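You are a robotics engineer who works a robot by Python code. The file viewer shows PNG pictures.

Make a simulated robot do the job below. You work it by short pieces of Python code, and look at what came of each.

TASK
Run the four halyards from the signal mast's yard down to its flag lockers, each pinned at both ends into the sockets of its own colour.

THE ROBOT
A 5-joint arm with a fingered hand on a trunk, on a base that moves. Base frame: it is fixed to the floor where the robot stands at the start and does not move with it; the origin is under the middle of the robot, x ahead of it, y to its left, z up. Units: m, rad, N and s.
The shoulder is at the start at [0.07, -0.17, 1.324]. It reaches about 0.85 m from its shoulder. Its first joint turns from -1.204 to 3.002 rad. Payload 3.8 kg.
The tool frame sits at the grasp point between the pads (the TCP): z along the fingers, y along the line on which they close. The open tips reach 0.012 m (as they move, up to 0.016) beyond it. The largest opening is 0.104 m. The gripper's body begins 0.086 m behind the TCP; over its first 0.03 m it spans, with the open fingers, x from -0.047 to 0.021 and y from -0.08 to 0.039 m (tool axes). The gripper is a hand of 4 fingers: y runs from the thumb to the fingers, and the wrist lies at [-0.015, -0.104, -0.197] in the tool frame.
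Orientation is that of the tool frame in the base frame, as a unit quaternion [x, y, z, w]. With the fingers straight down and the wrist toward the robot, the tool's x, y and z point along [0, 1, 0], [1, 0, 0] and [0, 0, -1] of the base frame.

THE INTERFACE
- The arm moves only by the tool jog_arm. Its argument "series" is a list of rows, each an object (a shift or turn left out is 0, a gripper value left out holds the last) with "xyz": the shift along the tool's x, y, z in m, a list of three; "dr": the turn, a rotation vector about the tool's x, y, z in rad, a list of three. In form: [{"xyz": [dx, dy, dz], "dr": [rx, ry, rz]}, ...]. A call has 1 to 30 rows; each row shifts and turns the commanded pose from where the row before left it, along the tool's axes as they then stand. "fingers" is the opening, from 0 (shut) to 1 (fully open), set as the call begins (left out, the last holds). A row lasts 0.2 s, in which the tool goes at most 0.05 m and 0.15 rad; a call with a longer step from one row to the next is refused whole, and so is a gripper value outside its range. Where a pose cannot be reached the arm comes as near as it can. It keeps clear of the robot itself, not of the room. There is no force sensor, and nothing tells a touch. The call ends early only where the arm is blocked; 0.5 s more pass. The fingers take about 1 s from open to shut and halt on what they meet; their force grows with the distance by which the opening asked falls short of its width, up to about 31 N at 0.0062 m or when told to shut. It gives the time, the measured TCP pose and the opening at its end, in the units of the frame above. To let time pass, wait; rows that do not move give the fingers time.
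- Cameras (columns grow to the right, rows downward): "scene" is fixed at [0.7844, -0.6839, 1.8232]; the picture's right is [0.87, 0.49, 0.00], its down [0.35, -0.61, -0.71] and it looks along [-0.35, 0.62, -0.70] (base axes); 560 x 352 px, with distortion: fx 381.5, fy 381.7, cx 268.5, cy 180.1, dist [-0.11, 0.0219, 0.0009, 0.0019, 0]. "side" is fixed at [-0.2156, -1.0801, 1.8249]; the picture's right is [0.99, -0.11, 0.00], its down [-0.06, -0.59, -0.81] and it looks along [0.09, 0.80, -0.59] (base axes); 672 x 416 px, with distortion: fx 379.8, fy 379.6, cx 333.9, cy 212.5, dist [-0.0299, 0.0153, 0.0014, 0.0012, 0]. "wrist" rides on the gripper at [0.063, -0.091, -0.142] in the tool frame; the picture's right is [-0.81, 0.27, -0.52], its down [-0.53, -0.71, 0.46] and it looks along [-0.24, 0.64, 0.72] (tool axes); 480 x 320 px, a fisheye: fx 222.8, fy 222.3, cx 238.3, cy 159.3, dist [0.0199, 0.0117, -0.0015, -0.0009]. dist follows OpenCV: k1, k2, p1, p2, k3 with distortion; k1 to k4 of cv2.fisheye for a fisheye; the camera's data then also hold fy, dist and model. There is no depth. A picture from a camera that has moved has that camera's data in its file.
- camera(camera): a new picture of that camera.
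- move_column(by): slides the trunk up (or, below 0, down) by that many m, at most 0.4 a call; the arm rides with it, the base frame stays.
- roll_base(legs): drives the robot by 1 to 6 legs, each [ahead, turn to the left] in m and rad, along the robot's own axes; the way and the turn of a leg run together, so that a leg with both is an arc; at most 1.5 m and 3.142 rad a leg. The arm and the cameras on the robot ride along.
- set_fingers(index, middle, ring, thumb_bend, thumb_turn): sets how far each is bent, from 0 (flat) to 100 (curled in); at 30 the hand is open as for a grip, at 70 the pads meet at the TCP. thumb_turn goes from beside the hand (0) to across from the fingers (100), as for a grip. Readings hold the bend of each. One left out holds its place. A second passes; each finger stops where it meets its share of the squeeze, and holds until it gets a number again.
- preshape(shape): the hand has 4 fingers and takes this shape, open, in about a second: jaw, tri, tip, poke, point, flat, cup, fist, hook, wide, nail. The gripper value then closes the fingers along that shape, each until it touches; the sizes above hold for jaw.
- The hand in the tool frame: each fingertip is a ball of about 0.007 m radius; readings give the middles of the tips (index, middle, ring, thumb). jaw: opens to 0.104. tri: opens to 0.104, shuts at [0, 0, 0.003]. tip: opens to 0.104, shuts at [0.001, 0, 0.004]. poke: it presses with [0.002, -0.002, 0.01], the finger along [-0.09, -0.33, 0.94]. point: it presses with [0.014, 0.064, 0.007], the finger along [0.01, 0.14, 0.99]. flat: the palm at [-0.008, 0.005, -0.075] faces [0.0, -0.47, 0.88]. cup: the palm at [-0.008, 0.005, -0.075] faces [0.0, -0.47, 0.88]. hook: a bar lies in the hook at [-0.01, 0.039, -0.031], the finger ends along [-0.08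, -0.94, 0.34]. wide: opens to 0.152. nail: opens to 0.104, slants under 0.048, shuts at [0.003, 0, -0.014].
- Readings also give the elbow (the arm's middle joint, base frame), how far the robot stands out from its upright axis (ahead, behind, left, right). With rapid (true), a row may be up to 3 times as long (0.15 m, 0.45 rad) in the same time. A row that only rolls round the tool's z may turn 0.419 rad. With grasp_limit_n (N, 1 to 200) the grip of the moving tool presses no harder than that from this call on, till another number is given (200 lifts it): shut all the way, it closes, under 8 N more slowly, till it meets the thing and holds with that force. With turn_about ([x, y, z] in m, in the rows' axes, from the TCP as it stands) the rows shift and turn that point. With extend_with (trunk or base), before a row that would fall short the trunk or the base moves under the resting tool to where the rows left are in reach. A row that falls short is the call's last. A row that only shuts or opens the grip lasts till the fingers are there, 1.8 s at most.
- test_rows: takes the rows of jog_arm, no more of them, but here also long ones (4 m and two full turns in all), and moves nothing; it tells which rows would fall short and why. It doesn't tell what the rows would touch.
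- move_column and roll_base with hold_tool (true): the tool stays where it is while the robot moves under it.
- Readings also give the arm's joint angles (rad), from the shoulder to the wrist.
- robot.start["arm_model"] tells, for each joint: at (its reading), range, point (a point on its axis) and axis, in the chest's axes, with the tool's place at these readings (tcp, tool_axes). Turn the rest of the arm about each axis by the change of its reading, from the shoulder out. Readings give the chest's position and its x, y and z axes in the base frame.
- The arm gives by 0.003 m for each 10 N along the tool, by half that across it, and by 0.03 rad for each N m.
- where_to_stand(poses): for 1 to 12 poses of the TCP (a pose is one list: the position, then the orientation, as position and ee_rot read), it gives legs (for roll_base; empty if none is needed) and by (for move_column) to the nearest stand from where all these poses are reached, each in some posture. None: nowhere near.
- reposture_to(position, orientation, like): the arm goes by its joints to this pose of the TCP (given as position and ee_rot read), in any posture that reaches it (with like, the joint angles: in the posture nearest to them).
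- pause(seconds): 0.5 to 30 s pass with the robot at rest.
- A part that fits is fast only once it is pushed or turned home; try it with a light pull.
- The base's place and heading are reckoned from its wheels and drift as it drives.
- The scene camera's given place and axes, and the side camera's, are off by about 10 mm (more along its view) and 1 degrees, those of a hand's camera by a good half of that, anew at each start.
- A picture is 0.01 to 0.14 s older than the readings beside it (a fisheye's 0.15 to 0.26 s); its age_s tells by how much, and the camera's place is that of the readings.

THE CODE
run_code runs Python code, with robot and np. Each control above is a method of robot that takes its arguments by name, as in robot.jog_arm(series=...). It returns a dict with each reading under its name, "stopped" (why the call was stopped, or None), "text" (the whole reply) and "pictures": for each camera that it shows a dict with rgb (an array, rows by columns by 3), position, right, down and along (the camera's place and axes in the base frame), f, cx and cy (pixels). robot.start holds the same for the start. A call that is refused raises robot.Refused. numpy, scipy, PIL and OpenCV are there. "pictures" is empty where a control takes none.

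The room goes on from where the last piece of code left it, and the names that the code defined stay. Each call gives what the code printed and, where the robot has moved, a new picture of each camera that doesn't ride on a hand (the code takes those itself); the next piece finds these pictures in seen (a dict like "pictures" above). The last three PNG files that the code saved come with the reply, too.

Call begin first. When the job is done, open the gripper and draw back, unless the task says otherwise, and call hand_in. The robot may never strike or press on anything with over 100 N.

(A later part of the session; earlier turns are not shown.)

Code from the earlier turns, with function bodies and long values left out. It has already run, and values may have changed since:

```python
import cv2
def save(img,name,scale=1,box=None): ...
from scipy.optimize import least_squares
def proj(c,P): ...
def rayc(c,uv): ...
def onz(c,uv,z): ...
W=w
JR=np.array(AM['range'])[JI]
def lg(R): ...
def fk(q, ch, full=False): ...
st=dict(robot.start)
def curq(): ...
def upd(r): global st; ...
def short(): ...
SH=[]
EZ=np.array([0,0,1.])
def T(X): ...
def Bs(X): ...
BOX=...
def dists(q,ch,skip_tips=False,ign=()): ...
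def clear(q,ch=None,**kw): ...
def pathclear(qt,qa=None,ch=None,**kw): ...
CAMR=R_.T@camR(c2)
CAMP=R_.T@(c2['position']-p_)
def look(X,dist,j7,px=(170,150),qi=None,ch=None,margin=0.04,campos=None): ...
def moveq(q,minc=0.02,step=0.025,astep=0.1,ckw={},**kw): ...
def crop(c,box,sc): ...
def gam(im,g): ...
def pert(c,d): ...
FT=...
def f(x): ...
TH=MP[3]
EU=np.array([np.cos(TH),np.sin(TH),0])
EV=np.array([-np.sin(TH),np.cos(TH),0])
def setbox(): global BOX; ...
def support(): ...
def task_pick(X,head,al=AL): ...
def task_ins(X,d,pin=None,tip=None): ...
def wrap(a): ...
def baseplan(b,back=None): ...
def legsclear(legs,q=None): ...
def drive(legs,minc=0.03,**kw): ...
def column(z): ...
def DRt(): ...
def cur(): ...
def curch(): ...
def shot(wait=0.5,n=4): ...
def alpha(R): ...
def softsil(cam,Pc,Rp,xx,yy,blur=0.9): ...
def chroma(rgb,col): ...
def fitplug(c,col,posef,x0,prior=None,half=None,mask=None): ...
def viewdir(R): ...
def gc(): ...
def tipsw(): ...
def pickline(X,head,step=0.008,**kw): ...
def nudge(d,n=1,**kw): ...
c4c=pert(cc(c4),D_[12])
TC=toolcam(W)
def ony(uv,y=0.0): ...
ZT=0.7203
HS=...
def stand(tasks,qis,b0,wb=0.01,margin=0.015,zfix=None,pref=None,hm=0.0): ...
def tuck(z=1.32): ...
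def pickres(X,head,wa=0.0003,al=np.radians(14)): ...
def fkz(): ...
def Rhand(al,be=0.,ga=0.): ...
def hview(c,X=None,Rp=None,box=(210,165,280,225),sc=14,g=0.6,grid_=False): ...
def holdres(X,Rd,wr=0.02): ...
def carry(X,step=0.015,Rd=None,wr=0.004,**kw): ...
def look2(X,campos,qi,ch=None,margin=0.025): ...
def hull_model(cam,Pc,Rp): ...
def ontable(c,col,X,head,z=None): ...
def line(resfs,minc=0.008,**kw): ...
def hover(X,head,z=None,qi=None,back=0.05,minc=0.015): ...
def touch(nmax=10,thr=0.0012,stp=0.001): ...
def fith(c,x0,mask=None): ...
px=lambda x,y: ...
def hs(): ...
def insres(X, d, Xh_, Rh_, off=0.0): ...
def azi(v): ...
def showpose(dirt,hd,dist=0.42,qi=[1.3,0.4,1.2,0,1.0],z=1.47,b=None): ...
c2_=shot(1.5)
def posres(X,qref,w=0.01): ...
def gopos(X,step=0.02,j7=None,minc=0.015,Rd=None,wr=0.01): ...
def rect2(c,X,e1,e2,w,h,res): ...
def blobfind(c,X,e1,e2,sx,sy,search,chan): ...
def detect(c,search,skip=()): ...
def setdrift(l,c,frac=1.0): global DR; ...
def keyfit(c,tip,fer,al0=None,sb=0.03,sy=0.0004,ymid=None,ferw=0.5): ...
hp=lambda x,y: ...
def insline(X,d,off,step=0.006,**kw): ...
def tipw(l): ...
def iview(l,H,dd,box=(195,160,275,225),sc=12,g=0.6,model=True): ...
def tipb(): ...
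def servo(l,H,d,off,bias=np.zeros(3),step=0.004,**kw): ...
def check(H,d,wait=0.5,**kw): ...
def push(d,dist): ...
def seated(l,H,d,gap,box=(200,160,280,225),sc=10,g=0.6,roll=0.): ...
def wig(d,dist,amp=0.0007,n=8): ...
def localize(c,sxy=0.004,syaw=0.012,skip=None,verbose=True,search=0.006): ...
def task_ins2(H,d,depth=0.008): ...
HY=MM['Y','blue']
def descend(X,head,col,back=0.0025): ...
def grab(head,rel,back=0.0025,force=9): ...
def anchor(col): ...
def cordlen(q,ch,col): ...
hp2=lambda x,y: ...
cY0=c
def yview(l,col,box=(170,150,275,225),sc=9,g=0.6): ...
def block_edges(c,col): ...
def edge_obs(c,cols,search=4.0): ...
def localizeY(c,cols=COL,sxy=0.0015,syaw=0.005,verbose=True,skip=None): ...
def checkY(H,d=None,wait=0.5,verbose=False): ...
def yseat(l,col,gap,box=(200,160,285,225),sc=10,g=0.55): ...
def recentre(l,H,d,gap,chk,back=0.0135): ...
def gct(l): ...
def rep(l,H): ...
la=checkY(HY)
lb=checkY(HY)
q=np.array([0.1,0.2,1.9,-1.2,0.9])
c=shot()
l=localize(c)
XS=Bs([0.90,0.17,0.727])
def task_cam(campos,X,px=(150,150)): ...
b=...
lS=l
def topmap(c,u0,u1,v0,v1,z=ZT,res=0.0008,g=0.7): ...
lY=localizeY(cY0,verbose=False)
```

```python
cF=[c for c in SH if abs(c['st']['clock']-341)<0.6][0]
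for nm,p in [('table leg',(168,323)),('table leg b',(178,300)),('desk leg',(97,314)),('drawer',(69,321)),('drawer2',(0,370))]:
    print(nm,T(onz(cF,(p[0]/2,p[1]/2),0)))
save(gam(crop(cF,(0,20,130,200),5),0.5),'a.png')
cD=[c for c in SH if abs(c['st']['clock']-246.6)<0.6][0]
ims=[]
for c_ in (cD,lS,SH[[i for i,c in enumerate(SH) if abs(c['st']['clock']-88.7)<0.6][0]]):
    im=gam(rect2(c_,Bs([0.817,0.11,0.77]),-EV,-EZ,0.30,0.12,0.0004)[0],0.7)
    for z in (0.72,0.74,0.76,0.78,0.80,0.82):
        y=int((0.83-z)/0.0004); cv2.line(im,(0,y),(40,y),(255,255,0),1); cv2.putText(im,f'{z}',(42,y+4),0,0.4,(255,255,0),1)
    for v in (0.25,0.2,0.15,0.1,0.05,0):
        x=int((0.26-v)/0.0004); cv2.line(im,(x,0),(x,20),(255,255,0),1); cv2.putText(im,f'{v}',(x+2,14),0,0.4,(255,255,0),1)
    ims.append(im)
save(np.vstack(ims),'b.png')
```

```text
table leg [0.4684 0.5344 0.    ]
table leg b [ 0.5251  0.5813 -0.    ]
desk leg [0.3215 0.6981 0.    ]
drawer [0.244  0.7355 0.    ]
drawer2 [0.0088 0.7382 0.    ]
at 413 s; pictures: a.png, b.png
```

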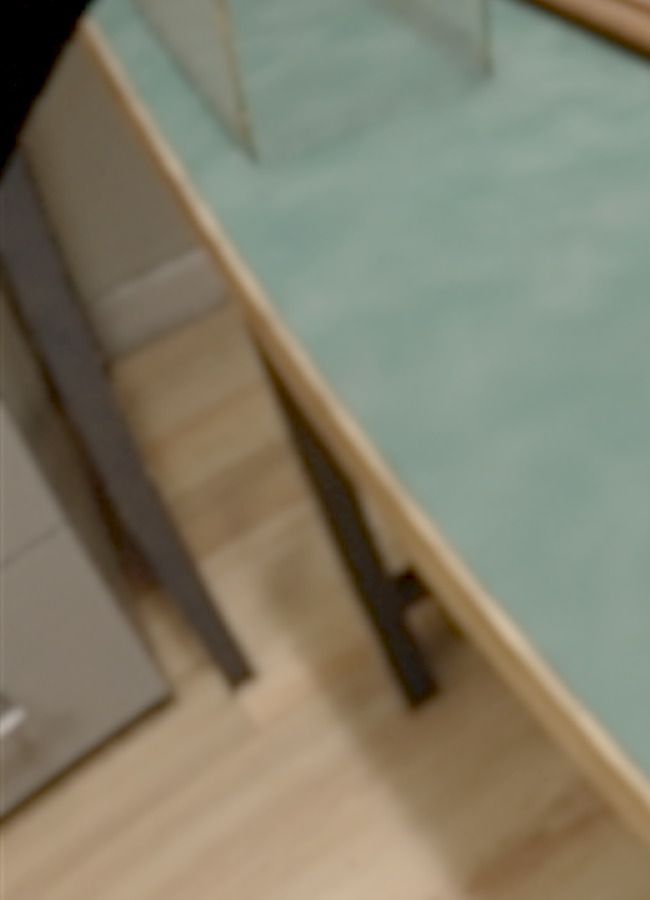

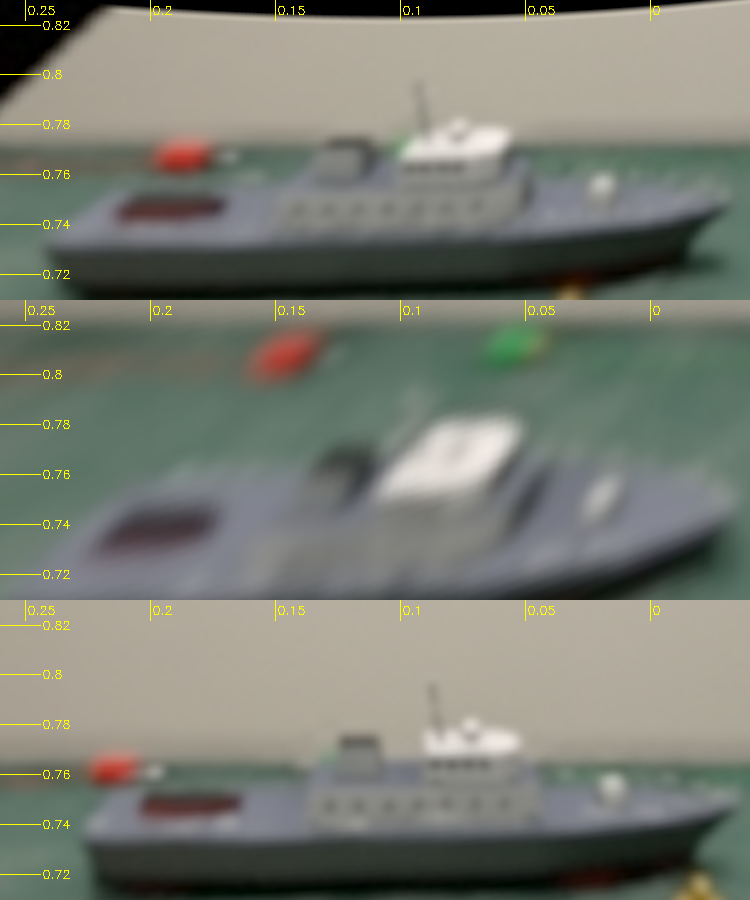

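```python
import inspect
names=[n for n,v in globals().items() if callable(v) and getattr(v,'__module__',None) in (None,'__main__',globals().get('__name__')) and not n.startswith('_')]
print(names)
c=robot.camera(camera='scene'); c2=robot.camera(camera='side')
from PIL import Image
Image.fromarray(c['pictures']['scene']['rgb']).resize((1680,1056),Image.LANCZOS).save('a.png')
Image.fromarray(c2['pictures']['side']['rgb']).resize((1680,1040),Image.LANCZOS).save('b.png')
print(c['text'])
```

```text
['save', 'camR', 'Kof', 'projc', 'proj', 'rayc', 'ray', 'tri', 'onz', 'A', 'B', 'C', 'rv', 'lg', 'Rz', 'fk', 'upd', 'cur', 'curq', 'curch', 'short', 'fkc', 'solve', 'rows_from', 'qpath', 'run_poses', 'shot', 'zoom', 'goto', 'T', 'Bs', 'spheres', 'dists', 'clear', 'pathclear', 'look', 'px', 'moveq', 'grid', 'cc', 'rect', 'holefind', 'ba', 'toolcam', 'crop', 'circ', 'poly', 'gam', 'hull_model', 'colmask', 'blob', 'Rplug', 'overlay', 'screwfind', 'model', 'pert', 'f', 'setbox', 'support', 'task_pick', 'task_ins', 'stand', 'wrap', 'baseplan', 'legsclear', 'drive', 'column', 'DRt', 'pickres', 'alpha', 'softsil', 'chroma', 'fitplug', 'ontable', 'viewdir', 'line', 'gc', 'tipsw', 'pickline', 'nudge', 'ony', 'tuck', 'fkz', 'Rhand', 'keyfit', 'hview', 'holdres', 'carry', 'look2', 'hover', 'touch', 'fith', 'hs', 'insres', 'azi', 'showpose', 'posres', 'gopos', 'rect2', 'blobfind', 'detect', 'localize', 'setdrift', 'hp', 'insline', 'tipw', 'iview', 'tipb', 'servo', 'check', 'push', 'seated', 'gct', 'wig', 'task_ins2', 'descend', 'grab', 'anchor', 'cordlen', 'hp2', 'yview', 'block_edges', 'edge_obs', 'localizeY', 'checkY', 'yseat', 'recentre', 'rep', 'task_cam', 'topmap']
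taken
at 413 s; pictures: a.png, b.png
```

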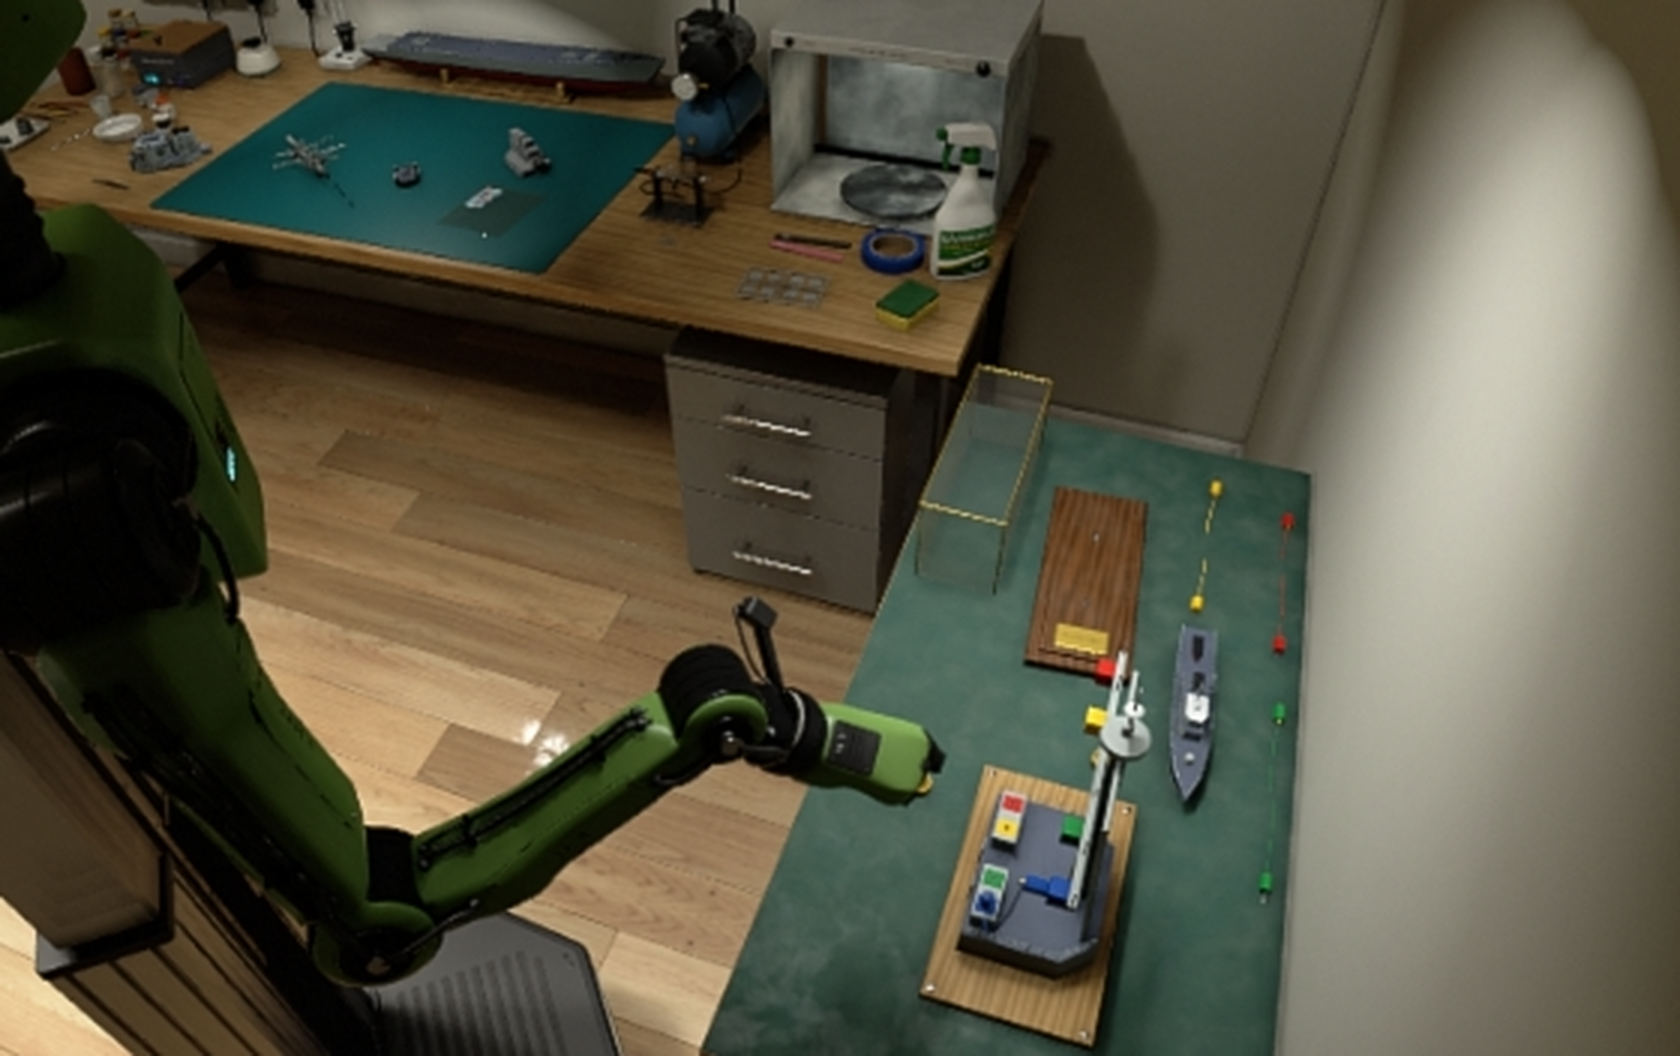

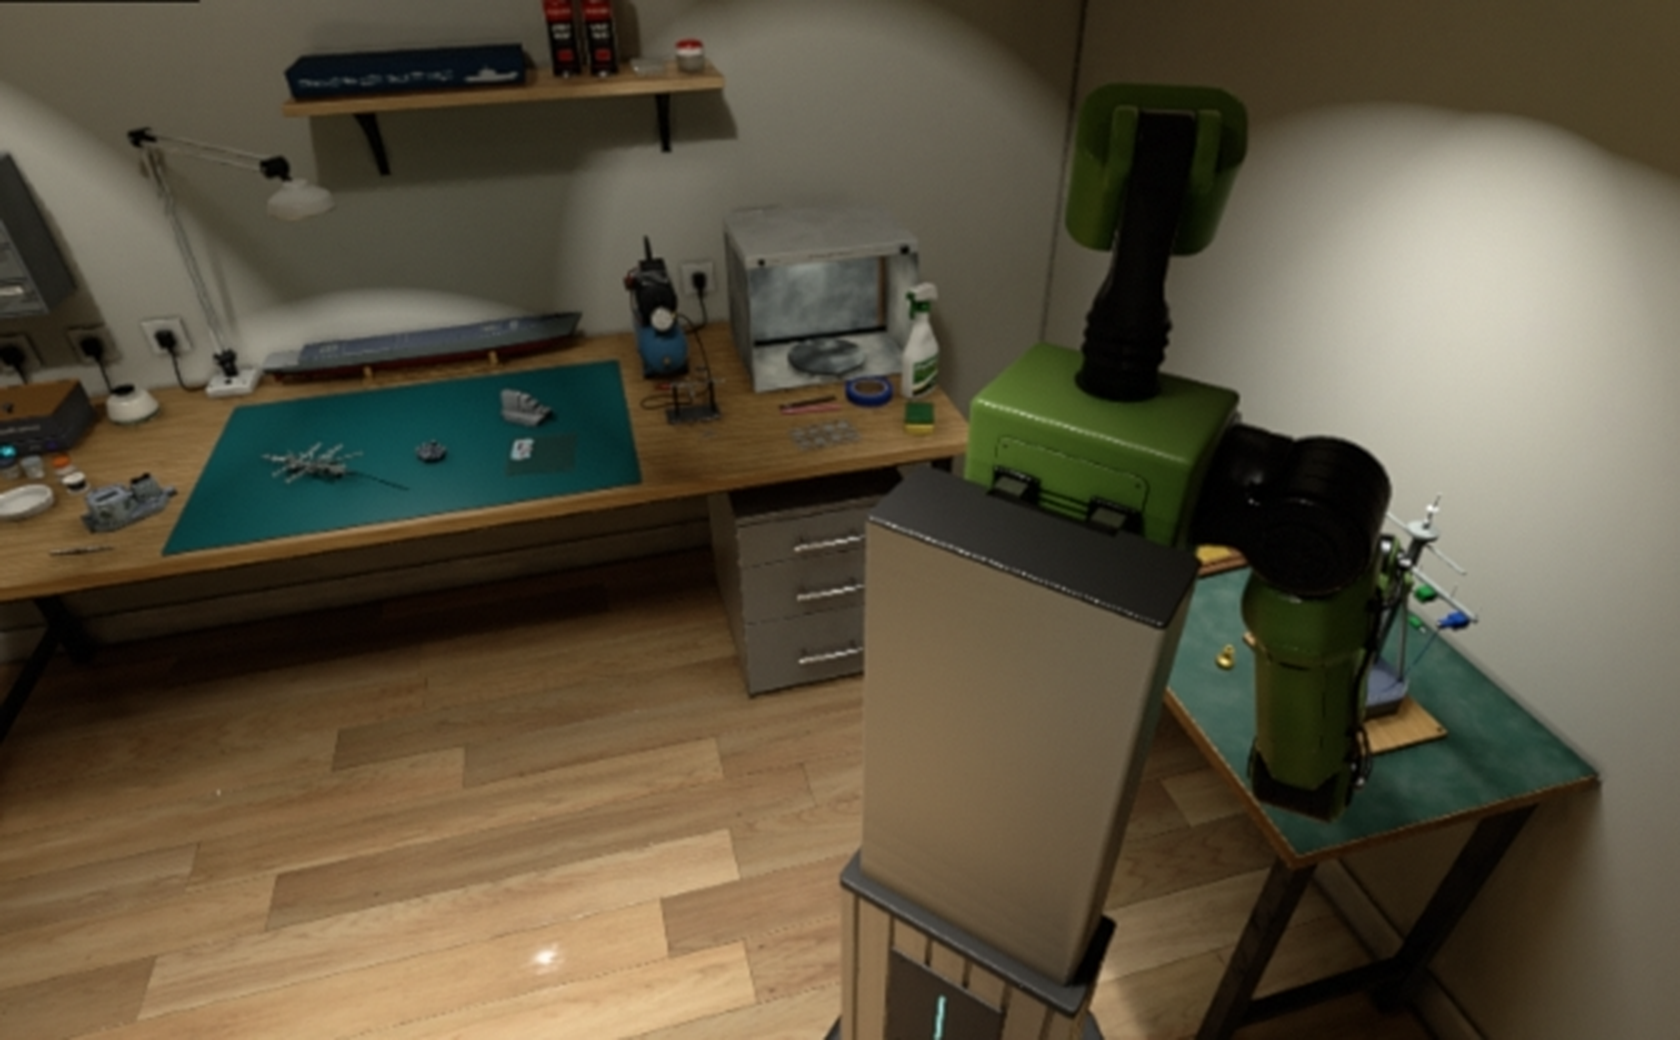

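```python
upd(robot.preshape(shape='point')); print(st['bend'],st['fingertips'],st['width'])
c=shot(); 
s=robot.camera(camera='scene')['pictures']['scene']
save(gam(crop(c,(120,60,360,280),4),0.6),'a.png',1)
uv=proj(s,cur()[0])[0]
save(gam(crop(s,(uv[0]-70,uv[1]-45,uv[0]+30,uv[1]+35),9),0.6),'b.png',1)
```

```text
[26.0, 96.0, 98.0, 100.0, 62.0] [[0.0143, 0.0668, -0.0023], [-0.0099, -0.0085, -0.052], [-0.0254, -0.0099, -0.0597], [0.0187, 0.0318, -0.027]] 0.0
at 415 s; pictures: scene, side, a.png, b.png
```

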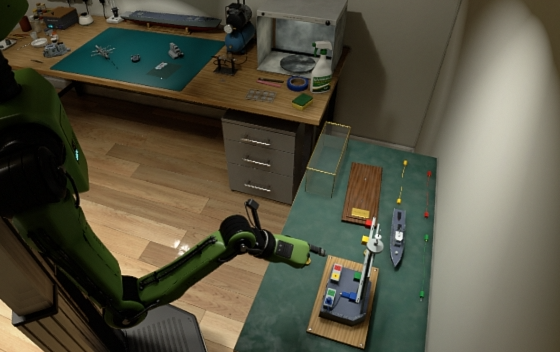

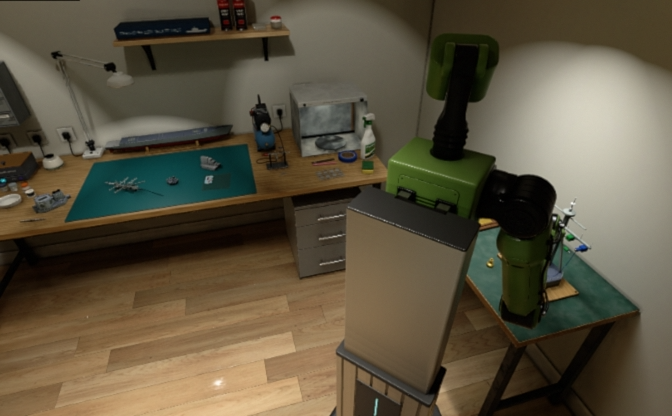

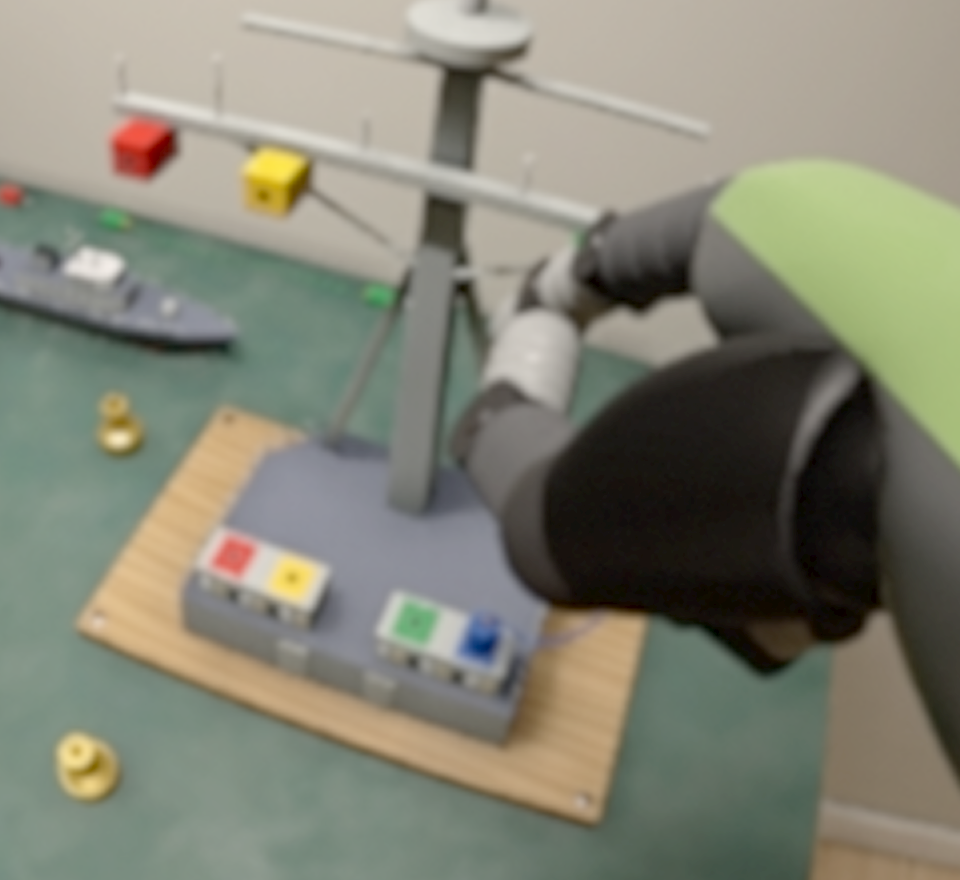

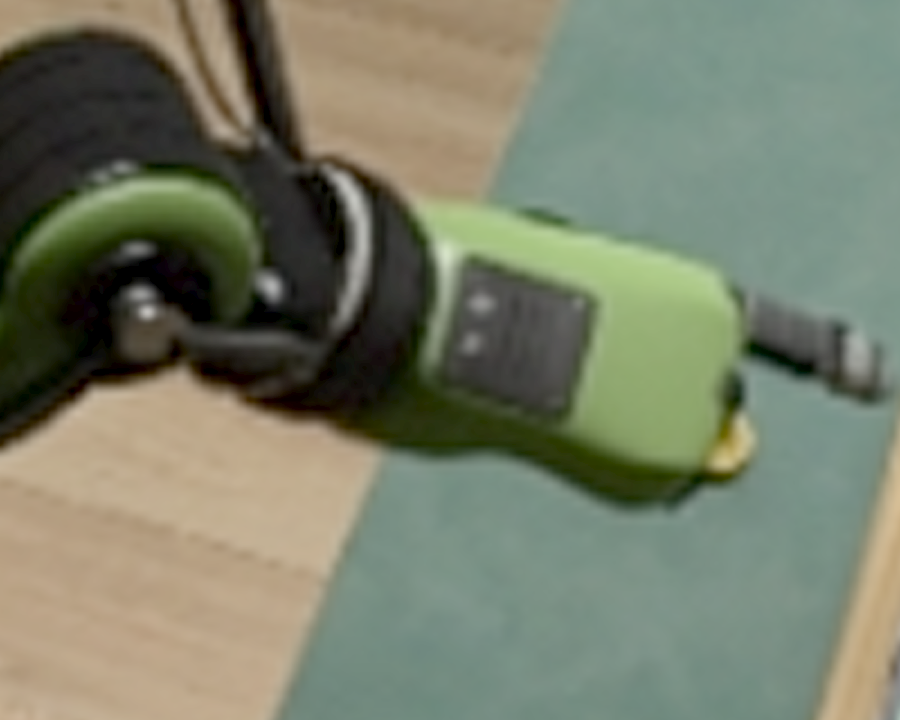

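```python
ims=[]
for kw in (dict(index=26,thumb_turn=100,thumb_bend=100),dict(index=10,thumb_turn=100,thumb_bend=100)):
    upd(robot.set_fingers(**kw)); print(kw,st['bend'],st['fingertips'])
    c=shot(); box=(170,80,330,240); im=gam(crop(c,box,5),0.6)
    for i in (0,3):
        uv=proj(TC,np.array(st['fingertips'][i]))[0]; cv2.circle(im,(int((uv[0]-box[0])*5),int((uv[1]-box[1])*5)),6,(255,0,255),1)
    ims.append(im)
save(np.hstack(ims),'a.png',1)
s=robot.camera(camera='scene')['pictures']['scene']
uv=proj(s,cur()[0])[0]
save(gam(crop(s,(uv[0]-70,uv[1]-45,uv[0]+30,uv[1]+35),9),0.6),'b.png',1)
```

```text
{'index': 26, 'thumb_turn': 100, 'thumb_bend': 100} [30.0, 100.0, 100.0, 100.0, 90.0] [[0.0055, 0.0603, 0.002], [-0.0102, -0.006, -0.0581], [-0.0246, -0.0098, -0.0616], [0.0138, 0.0339, -0.0313]]
{'index': 10, 'thumb_turn': 100, 'thumb_bend': 100} [19.0, 100.0, 100.0, 100.0, 90.0] [[0.0083, 0.075, -0.0063], [-0.0102, -0.006, -0.0581], [-0.0246, -0.0098, -0.0616], [0.0136, 0.0353, -0.032]]
at 419 s; pictures: scene, side, a.png, b.png
```

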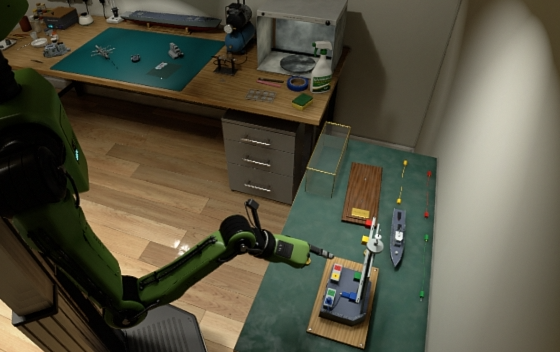

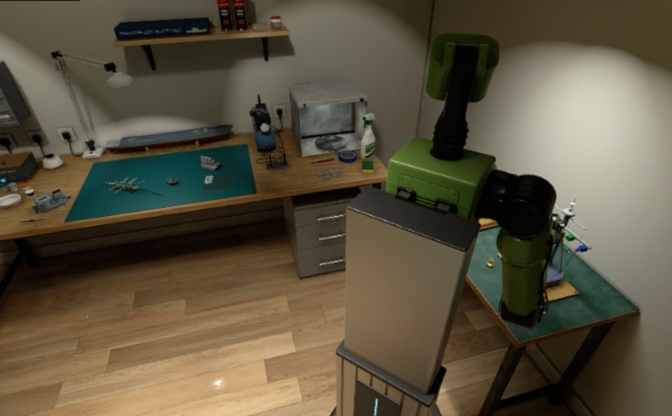

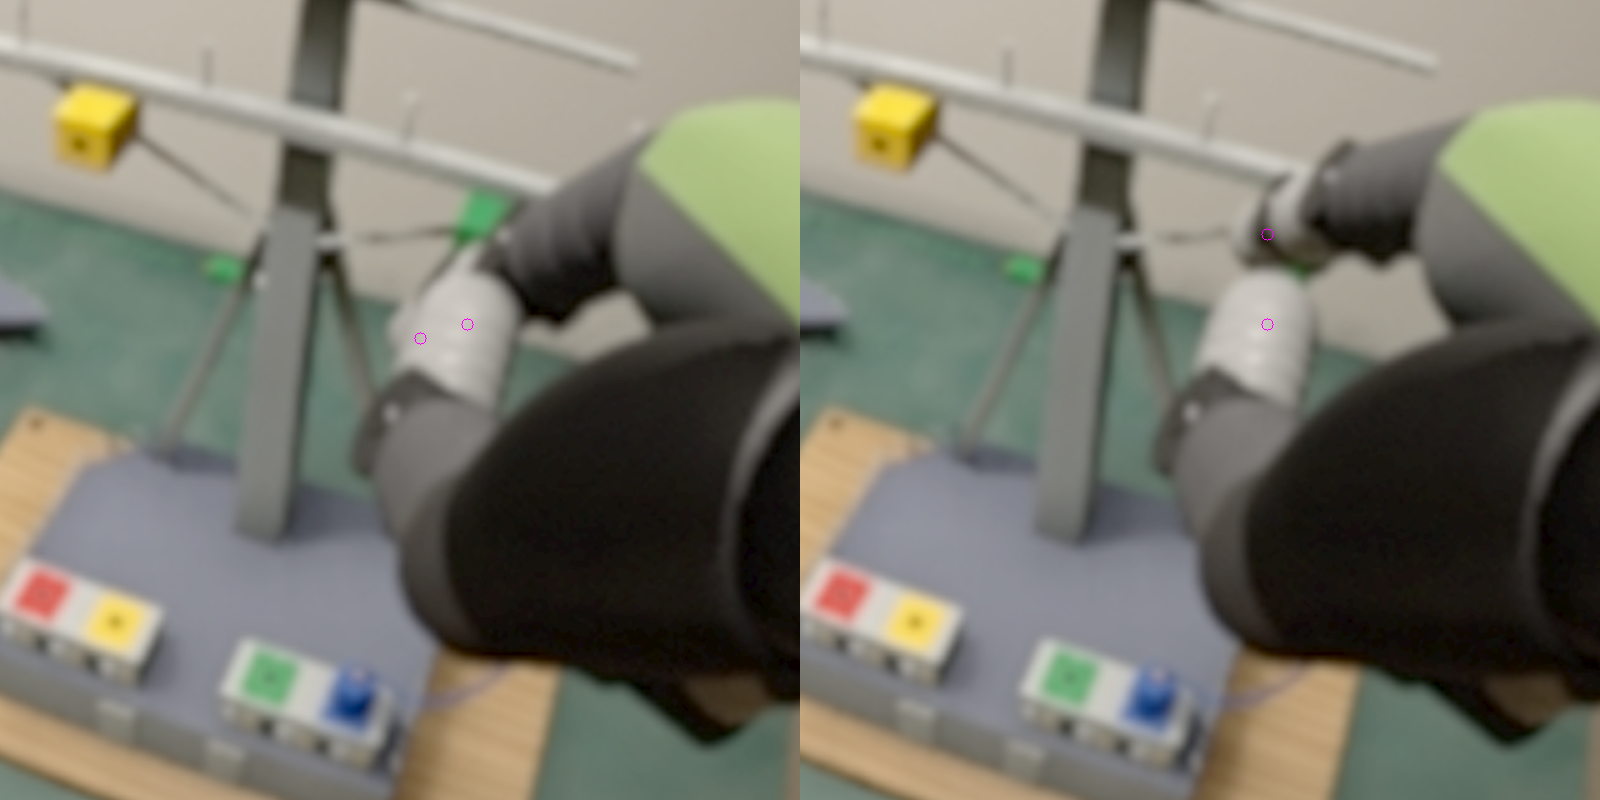

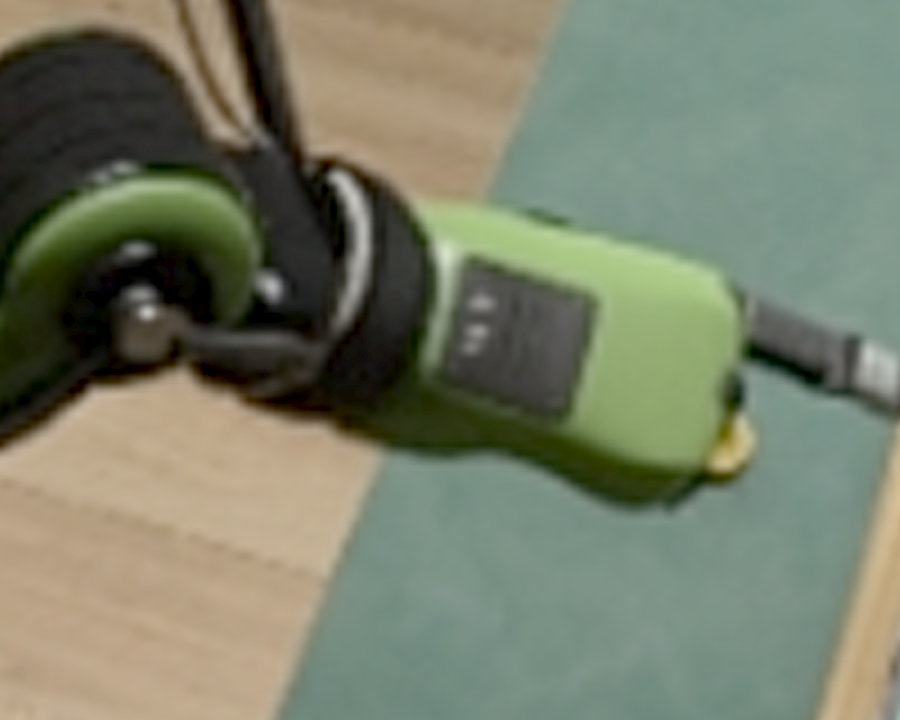

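```python
upd(robot.pause(seconds=1.0)); print(st['bend'],st['fingertips'])
HSN=HS.copy()
def setpoint():
    global HS,FT
    FT=np.array(st['fingertips'][0]); K=np.array([0.006,0.028,-0.068])
    HS=np.array([np.r_[FT,0.007],np.r_[FT+(K-FT)*0.2+[0,0.003,0],0.009],np.r_[FT+(K-FT)*0.45+[0,0.004,0],0.011],
      [0.0136,0.035,-0.032,0.008],[0.012,0.005,-0.022,0.011],[0.005,0.025,-0.062,0.017],[-0.012,0.022,-0.045,0.016],[-0.031,0.02,-0.048,0.016],
      [-0.033,0.015,-0.066,0.017],[-0.012,0,-0.09,0.036],[-0.012,-0.03,-0.12,0.038],[0.004,-0.025,-0.04,0.016],[0,-0.035,-0.07,0.02],
      [-0.015,-0.065,-0.145,0.045],[-0.015,-0.104,-0.197,0.055],[0.062,-0.083,-0.138,0.024],[0.06,-0.095,-0.16,0.024]])
def setnail():
    global HS
    HS=HSN.copy()
setpoint()
def Rpoint(az,lean):
    a=np.radians(az); l=np.radians(lean); h=EU*np.cos(a)+EV*np.sin(a)
    y=h*np.cos(l)-EZ*np.sin(l); z=-EZ*np.cos(l)-h*np.sin(l); return np.array([np.cross(y,z),y,z]).T
def task_point(X,az=10,lean=22,w=(0.05,0.005,0.005)):
    Rd=Rpoint(az,lean)
    return lambda p,R:np.r_[p+R@FT-X,np.array(w)*lg(Rd.T@R)]
def ft():
    p,R=cur(); return p+R@FT
def pinfo(q,ch):
    p,R=fk(q,ch); sd,ks=dists(q,ch); m=sd[2:]; i,j=np.unravel_index(m.argmin(),m.shape)
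    print('   q',q.round(2),'z',round(ch[2],3),'az',azi(R[:,1]).round(1),'lean',np.degrees(np.arcsin(-R[2,1])).round(1),'xtilt',np.degrees(np.arcsin(R[2,0])).round(1),'clr',m.min().round(4),i+2,ks[j],'wall',sd[:3,ks.index('wall')].round(4))
pts=[(0.911,0.135),(0.905,0.40),(0.925,0.30)]
tasks=[task_point(Bs([u,v,ZT+0.019])) for u,v in pts]
setnail()
b,o=stand([task_pick(Bs([0.872,0.315,ZT+0.006]),TH+np.radians(100),np.radians(14))],[[0.5,0.0,1.3,-0.8,0.3]],np.r_[Bs([0.2,0.3,0])[:2],TH+0.2])
print(clear(*o[0],skip_tips=True))
b2,o=stand([task_pick(Bs([0.872,0.315,ZT+0.006]),TH+np.radians(110),np.radians(14))],[[0.5,0.0,1.3,-0.8,0.3]],np.r_[Bs([0.2,0.3,0])[:2],TH+0.2])
print(clear(*o[0],skip_tips=True))
setpoint()
b3,o=stand(tasks,[[0.5,0.1,1.3,-1.2,0.1]]*3,np.r_[Bs([0.2,0.3,0])[:2],TH+0.2])
for q,ch in o: pinfo(q,ch)
```

```text
[12.0, 100.0, 100.0, 100.0, 90.0] [[0.009, 0.0814, -0.0098], [-0.0102, -0.006, -0.0581], [-0.0246, -0.0098, -0.0616], [0.0136, 0.0353, -0.032]]
base [0.2306 0.2118 0.6855] table [0.2625 0.1707] 29.8
  q [ 0.3391  0.0468  1.099  -0.7808  0.4224] z 1.282 res 0.0033 body clear 0.009 10 ship
(np.float64(0.001), 2, 'table')
base [0.2827 0.1279 0.8519] table [0.3    0.0794] 39.3
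  q [ 0.3911  0.0452  0.7999 -0.5368  0.412 ] z 1.341 res 0.0037 body clear 0.009 10 ship
(np.float64(0.0019), 2, 'table')
base [0.2778 0.0134 0.9322] table [ 0.2762 -0.0328] 43.9
  q [ 0.5645  0.1477  0.7925 -1.3267  1.4926] z 1.353 res 0.0056 body clear 0.008 11 ship
  q [ 0.8453 -0.0521  0.7963 -1.3107  0.5179] z 1.184 res 0.001 body clear 0.021 9 wall
  q [ 0.6253  0.0403  0.9644 -1.2715  0.7966] z 1.256 res 0.0013 body clear 0.014 9 wall
   q [ 0.56  0.15  0.79 -1.33  1.49] z 1.353 az -45.1 lean 29.7 xtilt 1.4 clr -0.001 7 ship wall [0.0105 0.0098 0.0112]
   q [ 0.85 -0.05  0.8  -1.31  0.52] z 1.184 az 21.9 lean 20.9 xtilt 11.0 clr 0.0205 2 wall wall [0.018  0.0178 0.0205]
   q [ 0.63  0.04  0.96 -1.27  0.8 ] z 1.256 az 3.5 lean 22.2 xtilt 11.6 clr 0.0028 2 wall wall [-0.0017 -0.0011  0.0028]
at 420 s; pictures: scene, side
```

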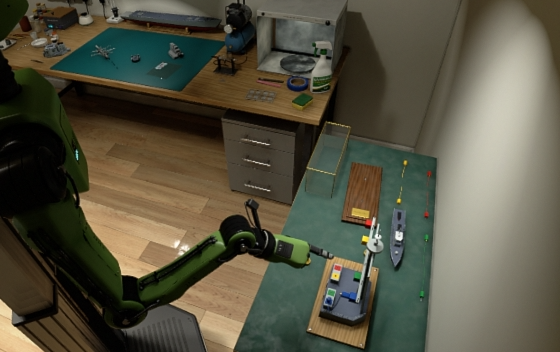

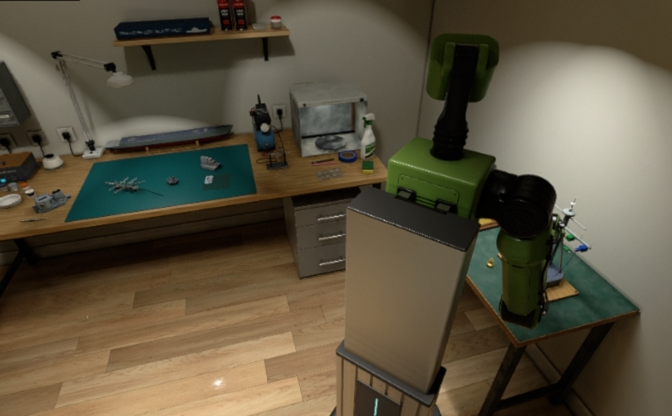

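```python
BOX['ship']=(np.array([0.793,-0.035,0.72]),np.array([0.844,0.232,0.756]))
BOX['shipS']=(np.array([0.801,0.04,0.72]),np.array([0.836,0.145,0.786]))
BOX['shipM']=(np.array([0.808,0.07,0.72]),np.array([0.83,0.105,0.802]))
BOX['wall']=(np.array([0.935,-2,0]),np.array([1.5,2,3.]))
def evalb(bt,hd,task,qi,z=None,margin=0.012):
    b=np.r_[Bs([bt[0],bt[1],0])[:2],TH+np.radians(hd)]
    def f(x):
        ch=np.array([b[0],b[1],x[5] if z is None else z,b[2]]); q=x[:5]; sd,_=dists(q,ch)
        return np.r_[3*task(*fk(q,ch)),1*np.minimum(sd.min(1)[8:]-margin,0),0.05*min(q[2]-0.7,0),0.05*max(abs(q[3])-1.6,0),0.05*min(q[1]+0.1,0),0.003*(x[5]-1.3)]
    s=least_squares(f,np.r_[qi,1.3],bounds=(np.r_[JR[:,0]+.03,1.05],np.r_[JR[:,1]-.03,1.47]))
    ch=np.array([b[0],b[1],s.x[5] if z is None else z,b[2]]); return s.x[:5],ch,np.abs(task(*fk(s.x[:5],ch))[:3]).max()
for bt,hd in (((0.22,0.22),28),((0.2,0.28),20),((0.25,0.17),30)):
    print(bt,hd); setpoint()
    for u,v in [(0.911,0.135),(0.905,0.246),(0.905,0.40),(0.925,0.30)]:
        q,ch,e=evalb(bt,hd,task_point(Bs([u,v,ZT+0.019]),5,25),[0.5,0.1,1.3,-1.2,0.1],z=1.27); print(round(e,4),end=''); pinfo(q,ch)
    setnail()
    for az in (95,105):
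        X=Bs([0.872,0.315,ZT+0.006]); q,ch,e=evalb(bt,hd,pickres(X,TH+np.radians(az)),[0.5,0.0,1.3,-0.8,0.3]); print(' pick',az,round(e,4),'alpha',alpha(fk(q,ch)[1]).round(1),end=''); pinfo(q,ch)
setpoint()
```

```text
(0.22, 0.22) 28
0.0005   q [ 0.41  0.38  1.23 -1.46 -0.45] z 1.27 az 31.3 lean 32.1 xtilt -22.8 clr 0.0069 11 shipM wall [0.0167 0.0179 0.0219]
0.0   q [ 0.49  0.19  1.18 -1.51  0.34] z 1.27 az 0.7 lean 24.8 xtilt -6.0 clr 0.0204 4 ship wall [0.023  0.0231 0.0262]
0.0   q [ 0.69  0.    0.84 -1.3   0.39] z 1.27 az 8.5 lean 24.9 xtilt 4.7 clr 0.0256 2 wall wall [0.023  0.0228 0.0256]
0.0   q [ 0.62  0.13  0.96 -1.4   0.34] z 1.27 az 3.4 lean 25.0 xtilt -2.2 clr 0.0061 2 wall wall [0.003  0.003  0.0061]
 pick 95 0.0 alpha 10.3   q [ 0.44  0.11  0.85 -0.63  0.45] z 1.301 az 5.0 lean -0.0 xtilt 10.3 clr -0.0019 4 table wall [0.044  0.068  0.0291]
 pick 105 0.0 alpha 2.8   q [ 0.47  0.1   0.81 -0.64  0.23] z 1.303 az 15.0 lean -0.0 xtilt 2.8 clr -0.0018 4 table wall [0.0444 0.0676 0.03  ]
(0.2, 0.28) 20
0.0002   q [ 0.55  0.3   1.03 -1.42  0.09] z 1.27 az -0.9 lean 24.8 xtilt -13.9 clr -0.0007 4 shipS wall [0.017  0.0172 0.0204]
0.0   q [ 0.59  0.16  1.01 -1.42  0.2 ] z 1.27 az 1.3 lean 24.8 xtilt -5.1 clr 0.02 4 ship wall [0.023  0.0231 0.0262]
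0.0   q [ 0.77 -0.03  0.69 -1.23  0.3 ] z 1.27 az 7.2 lean 24.8 xtilt 5.1 clr 0.0258 2 wall wall [0.023  0.0229 0.0258]
0.0   q [ 0.73  0.09  0.77 -1.3   0.21] z 1.27 az 3.9 lean 25.0 xtilt -1.5 clr 0.006 2 wall wall [0.003 0.003 0.006]
 pick 95 0.0 alpha 6.7   q [ 0.55  0.07  0.7  -0.6   0.29] z 1.295 az 5.0 lean -0.0 xtilt 6.7 clr -0.0019 4 table wall [0.044  0.068  0.0291]
 pick 105 0.0 alpha -0.5   q [ 0.57  0.06  0.7  -0.62  0.07] z 1.292 az 15.0 lean -0.0 xtilt -0.5 clr -0.0018 4 table wall [0.0444 0.0676 0.03  ]
(0.25, 0.17) 30
0.0004   q [ 0.34  0.33  1.36 -1.54 -0.37] z 1.27 az 32.5 lean 31.6 xtilt -20.4 clr 0.0072 11 shipM wall [0.0167 0.0177 0.0214]
0.0   q [ 0.43  0.14  1.29 -1.55  0.4 ] z 1.27 az 2.8 lean 24.9 xtilt -3.0 clr 0.0191 4 ship wall [0.023  0.0231 0.0261]
0.0   q [ 0.63 -0.04  0.93 -1.32  0.43] z 1.27 az 10.9 lean 24.6 xtilt 7.7 clr 0.0254 2 wall wall [0.023  0.0227 0.0254]
0.0   q [ 0.55  0.08  1.08 -1.44  0.4 ] z 1.27 az 5.1 lean 25.0 xtilt 0.7 clr 0.0059 2 wall wall [0.003  0.003  0.0059]
 pick 95 0.0 alpha 15.8   q [ 0.37  0.06  0.95 -0.63  0.53] z 1.3 az 5.0 lean 0.0 xtilt 15.8 clr -0.002 4 table wall [0.044  0.068  0.0291]
 pick 105 0.0 alpha 7.7   q [ 0.41  0.05  0.92 -0.67  0.3 ] z 1.301 az 15.0 lean -0.0 xtilt 7.7 clr -0.0019 4 table wall [0.0444 0.0676 0.03  ]
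at 420 s; pictures: none, as the robot has not moved
```

```python
tuck(1.40); short()
b=np.r_[Bs([0.24,0.18,0])[:2],TH+np.radians(30)]
legs=baseplan(b); print(legs,legsclear(legs))
drive(legs)
print(T(np.r_[curch()[:2],0]),np.degrees(curch()[3]-TH))
```

```text
t 421.6 p [ 0.4671 -0.1913  1.0403] q [-0.098  0.051  2.299 -1.304  0.305] ch [ 0.0505 -0.4543  1.3998  0.8948] w 0.038 stop None
[[0, 0.44717029398325003], [0.6894306854537317, 0], [0, -0.6522820651725425]] ((np.float64(0.1321), 0, 'wall'), array([0.2069, 0.2172, 1.3998, 0.6897]))
legs [[0.0, 0.447], [0.689, 0.0], [0.0, -0.652]] (np.float64(0.1321), 0, 'wall') [0.2069 0.2172 1.3998 0.6897]
t 428.6 p [0.6709 0.4088 1.041 ] q [-0.096  0.049  2.297 -1.304  0.302] ch [0.2107 0.2285 1.4004 0.7023] w 0.0394 stop None
[0.2456 0.1905 0.    ] 30.724137860767367
at 429 s; pictures: scene, side
```

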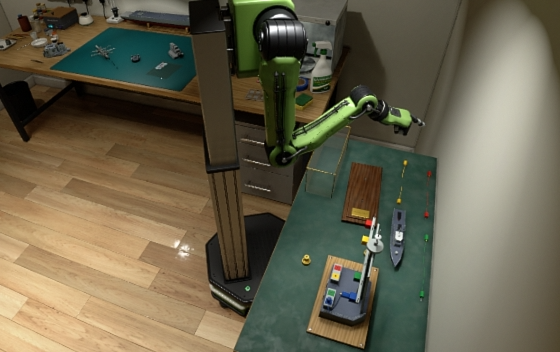

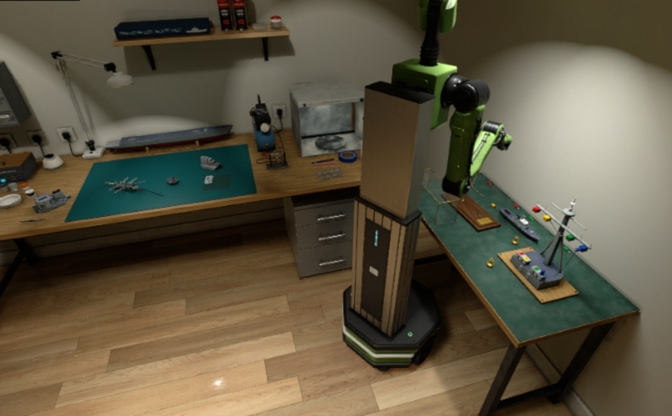

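```python
print(st['fingertips'],st['bend']); setpoint()
def psolve(X,az=0,lean=25,qi=None,ch=None,margin=0.010,w=(0.03,0.004,0.004)):
    qi=curq() if qi is None else np.array(qi); ch=curch() if ch is None else ch
    pm,Rm=cur(); pf,Rf=fk(curq(),curch()); dp=pm-pf; dR=Rf.T@Rm; tk=task_point(X,az,lean,w)
    def f(q):
        p,R=fk(q,ch); sd,_=dists(q,ch)
        r=tk(p+dp,R@dR); return np.r_[5*r[:3],r[3:],0.5*np.minimum(sd.min(1)[3:]-margin,0),0.05*min(q[1]+0.1,0),1e-4*(q-qi)]
    s=least_squares(f,np.clip(qi,JR[:,0]+.04,JR[:,1]-.04),bounds=(JR[:,0]+.03,JR[:,1]-.03),xtol=1e-10,ftol=1e-12,gtol=1e-12)
    return s.x,np.abs(s.fun[:3]).max()/5
ch=curch().copy(); ch[2]=1.27
q,e=psolve(Bs([0.88,0.25,ZT+0.13]),qi=[0.45,0.14,1.29,-1.55,0.4],ch=ch); pinfo(q,ch); print(e)
print(pathclear(q))
moveq(q); column(1.27)
c=shot(); print(T(ft()))
save(gam(c['rgb'],0.7),'a.png',3)
save(topmap(c,0.70,0.96,0.0,0.62,res=0.0005),'b.png',1)
```

```text
[[0.0106, 0.0854, -0.013], [-0.0102, -0.006, -0.0581], [-0.0246, -0.0098, -0.0616], [0.0136, 0.0353, -0.032]] [9.0, 100.0, 100.0, 100.0, 90.0]
   q [ 0.42  0.18  1.69 -1.97  0.49] z 1.27 az -3.2 lean 24.9 xtilt -4.3 clr 0.0534 2 wall wall [0.0481 0.0492 0.0534]
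8.294879599857197e-08
(np.float64(0.0481), 0, 'wall')
[0.8792 0.2499 0.8496]
at 433 s; pictures: scene, side, a.png, b.png
```

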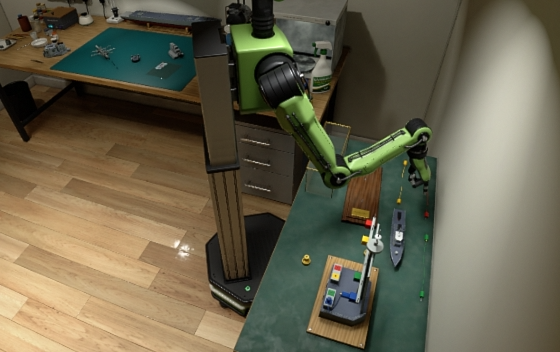

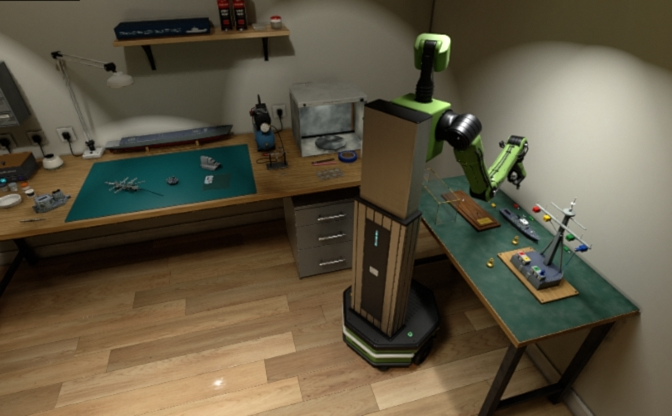

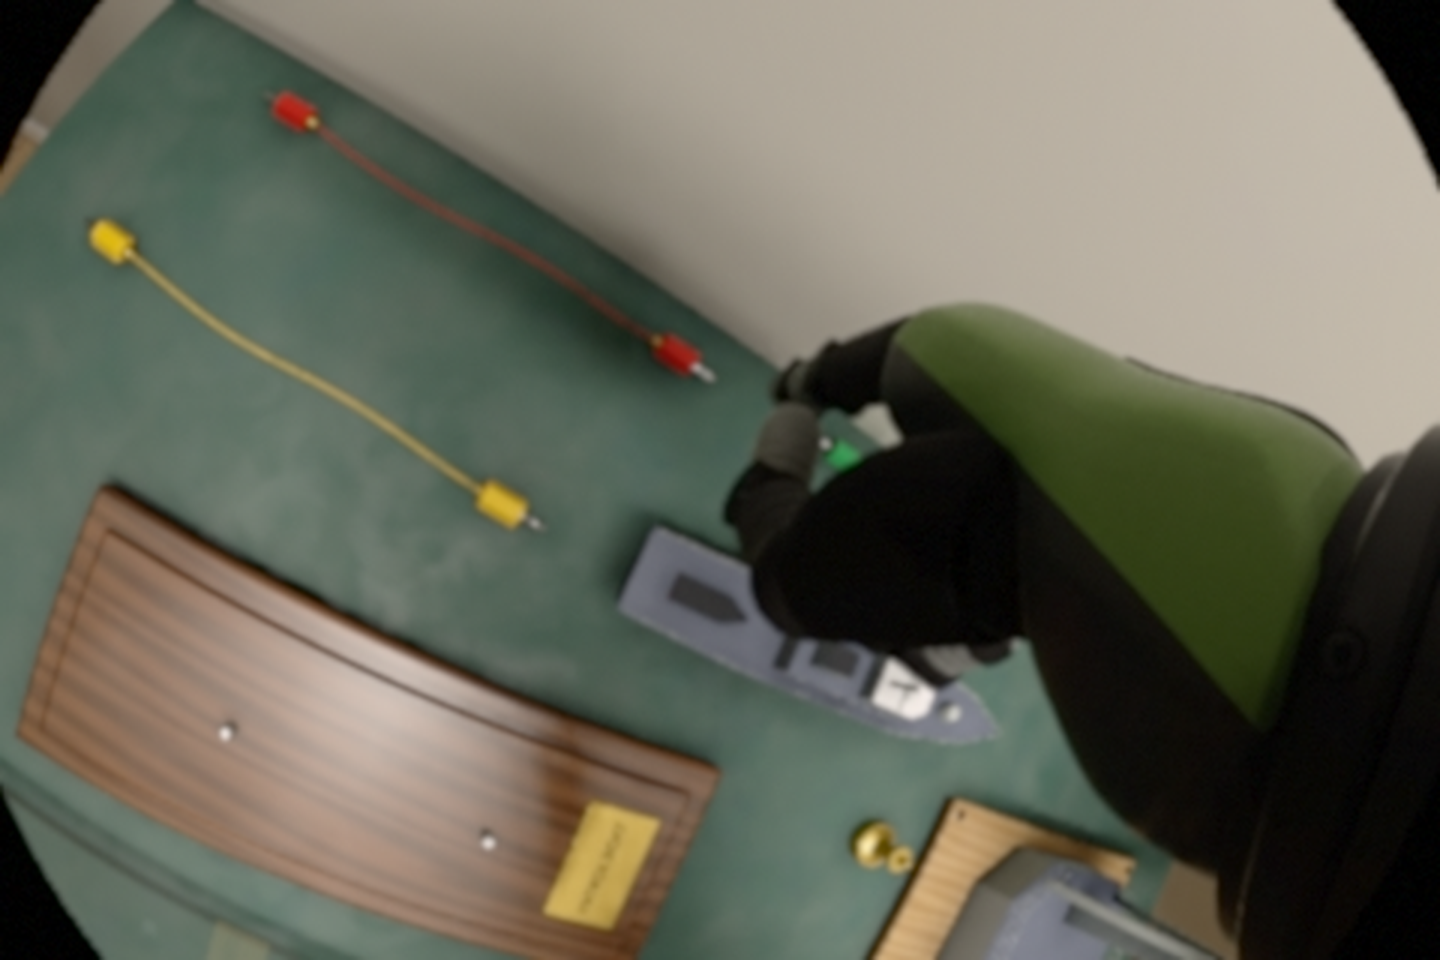

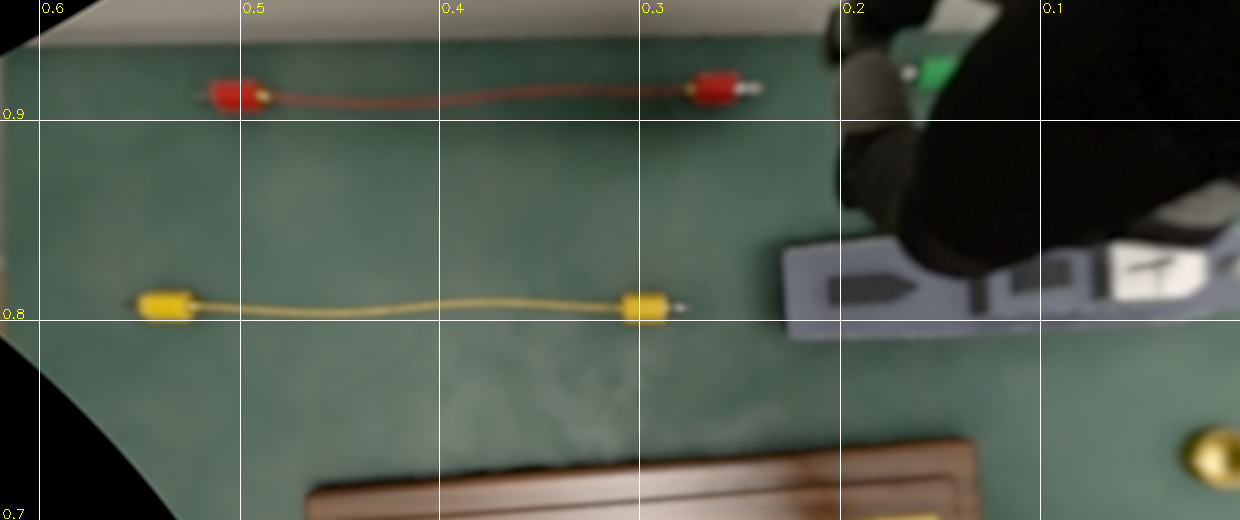

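```python
PL_={}
for k,col,u,v,az in (('rA','red',0.912,0.5,90),('rB','red',0.914,0.26,-90),('yA','yellow',0.806,0.535,90),('yB','yellow',0.806,0.297,-90)):
    X,h=ontable(c,col,Bs([u,v,ZT+0.006]),TH+np.radians(az)); PL_[k]=(X,h); print(k,T(X),np.degrees(h-TH).round(1))
print('cam',T(c['position']))
# look toward the board for drift
q,cp,uv,dd,cl=look(Bs([0.66,-0.12,0.78]),0.33,0.9,px=(150,200),margin=0.05); print(q,cp,uv,dd,cl,pathclear(q))
l=localize(c,0.01,0.02,search=0.015)
```

```text
rA [0.9094 0.4964 0.7263] 88.9
rB [0.9134 0.2639 0.7263] -86.5
yA [0.8062 0.5308 0.7263] 89.1
yB [0.8053 0.2988 0.7263] -89.5
cam [0.7827 0.3179 1.0305]
[-0.1584  0.7916  2.2002 -1.9571  0.7271] [0.6958 0.1247 1.0012] [183.1994 285.7961] 0.33178718303895416 (np.float64(0.0493), 9, 'yard') (np.float64(0.0491), 0, 'wall')
loc [-0.0004  0.0002 -0.0131 -0.0046 -0.0021  0.    ] sd [0.0087 0.0062 0.001 ] S3:0.0
at 433 s; pictures: none, as the robot has not moved
```

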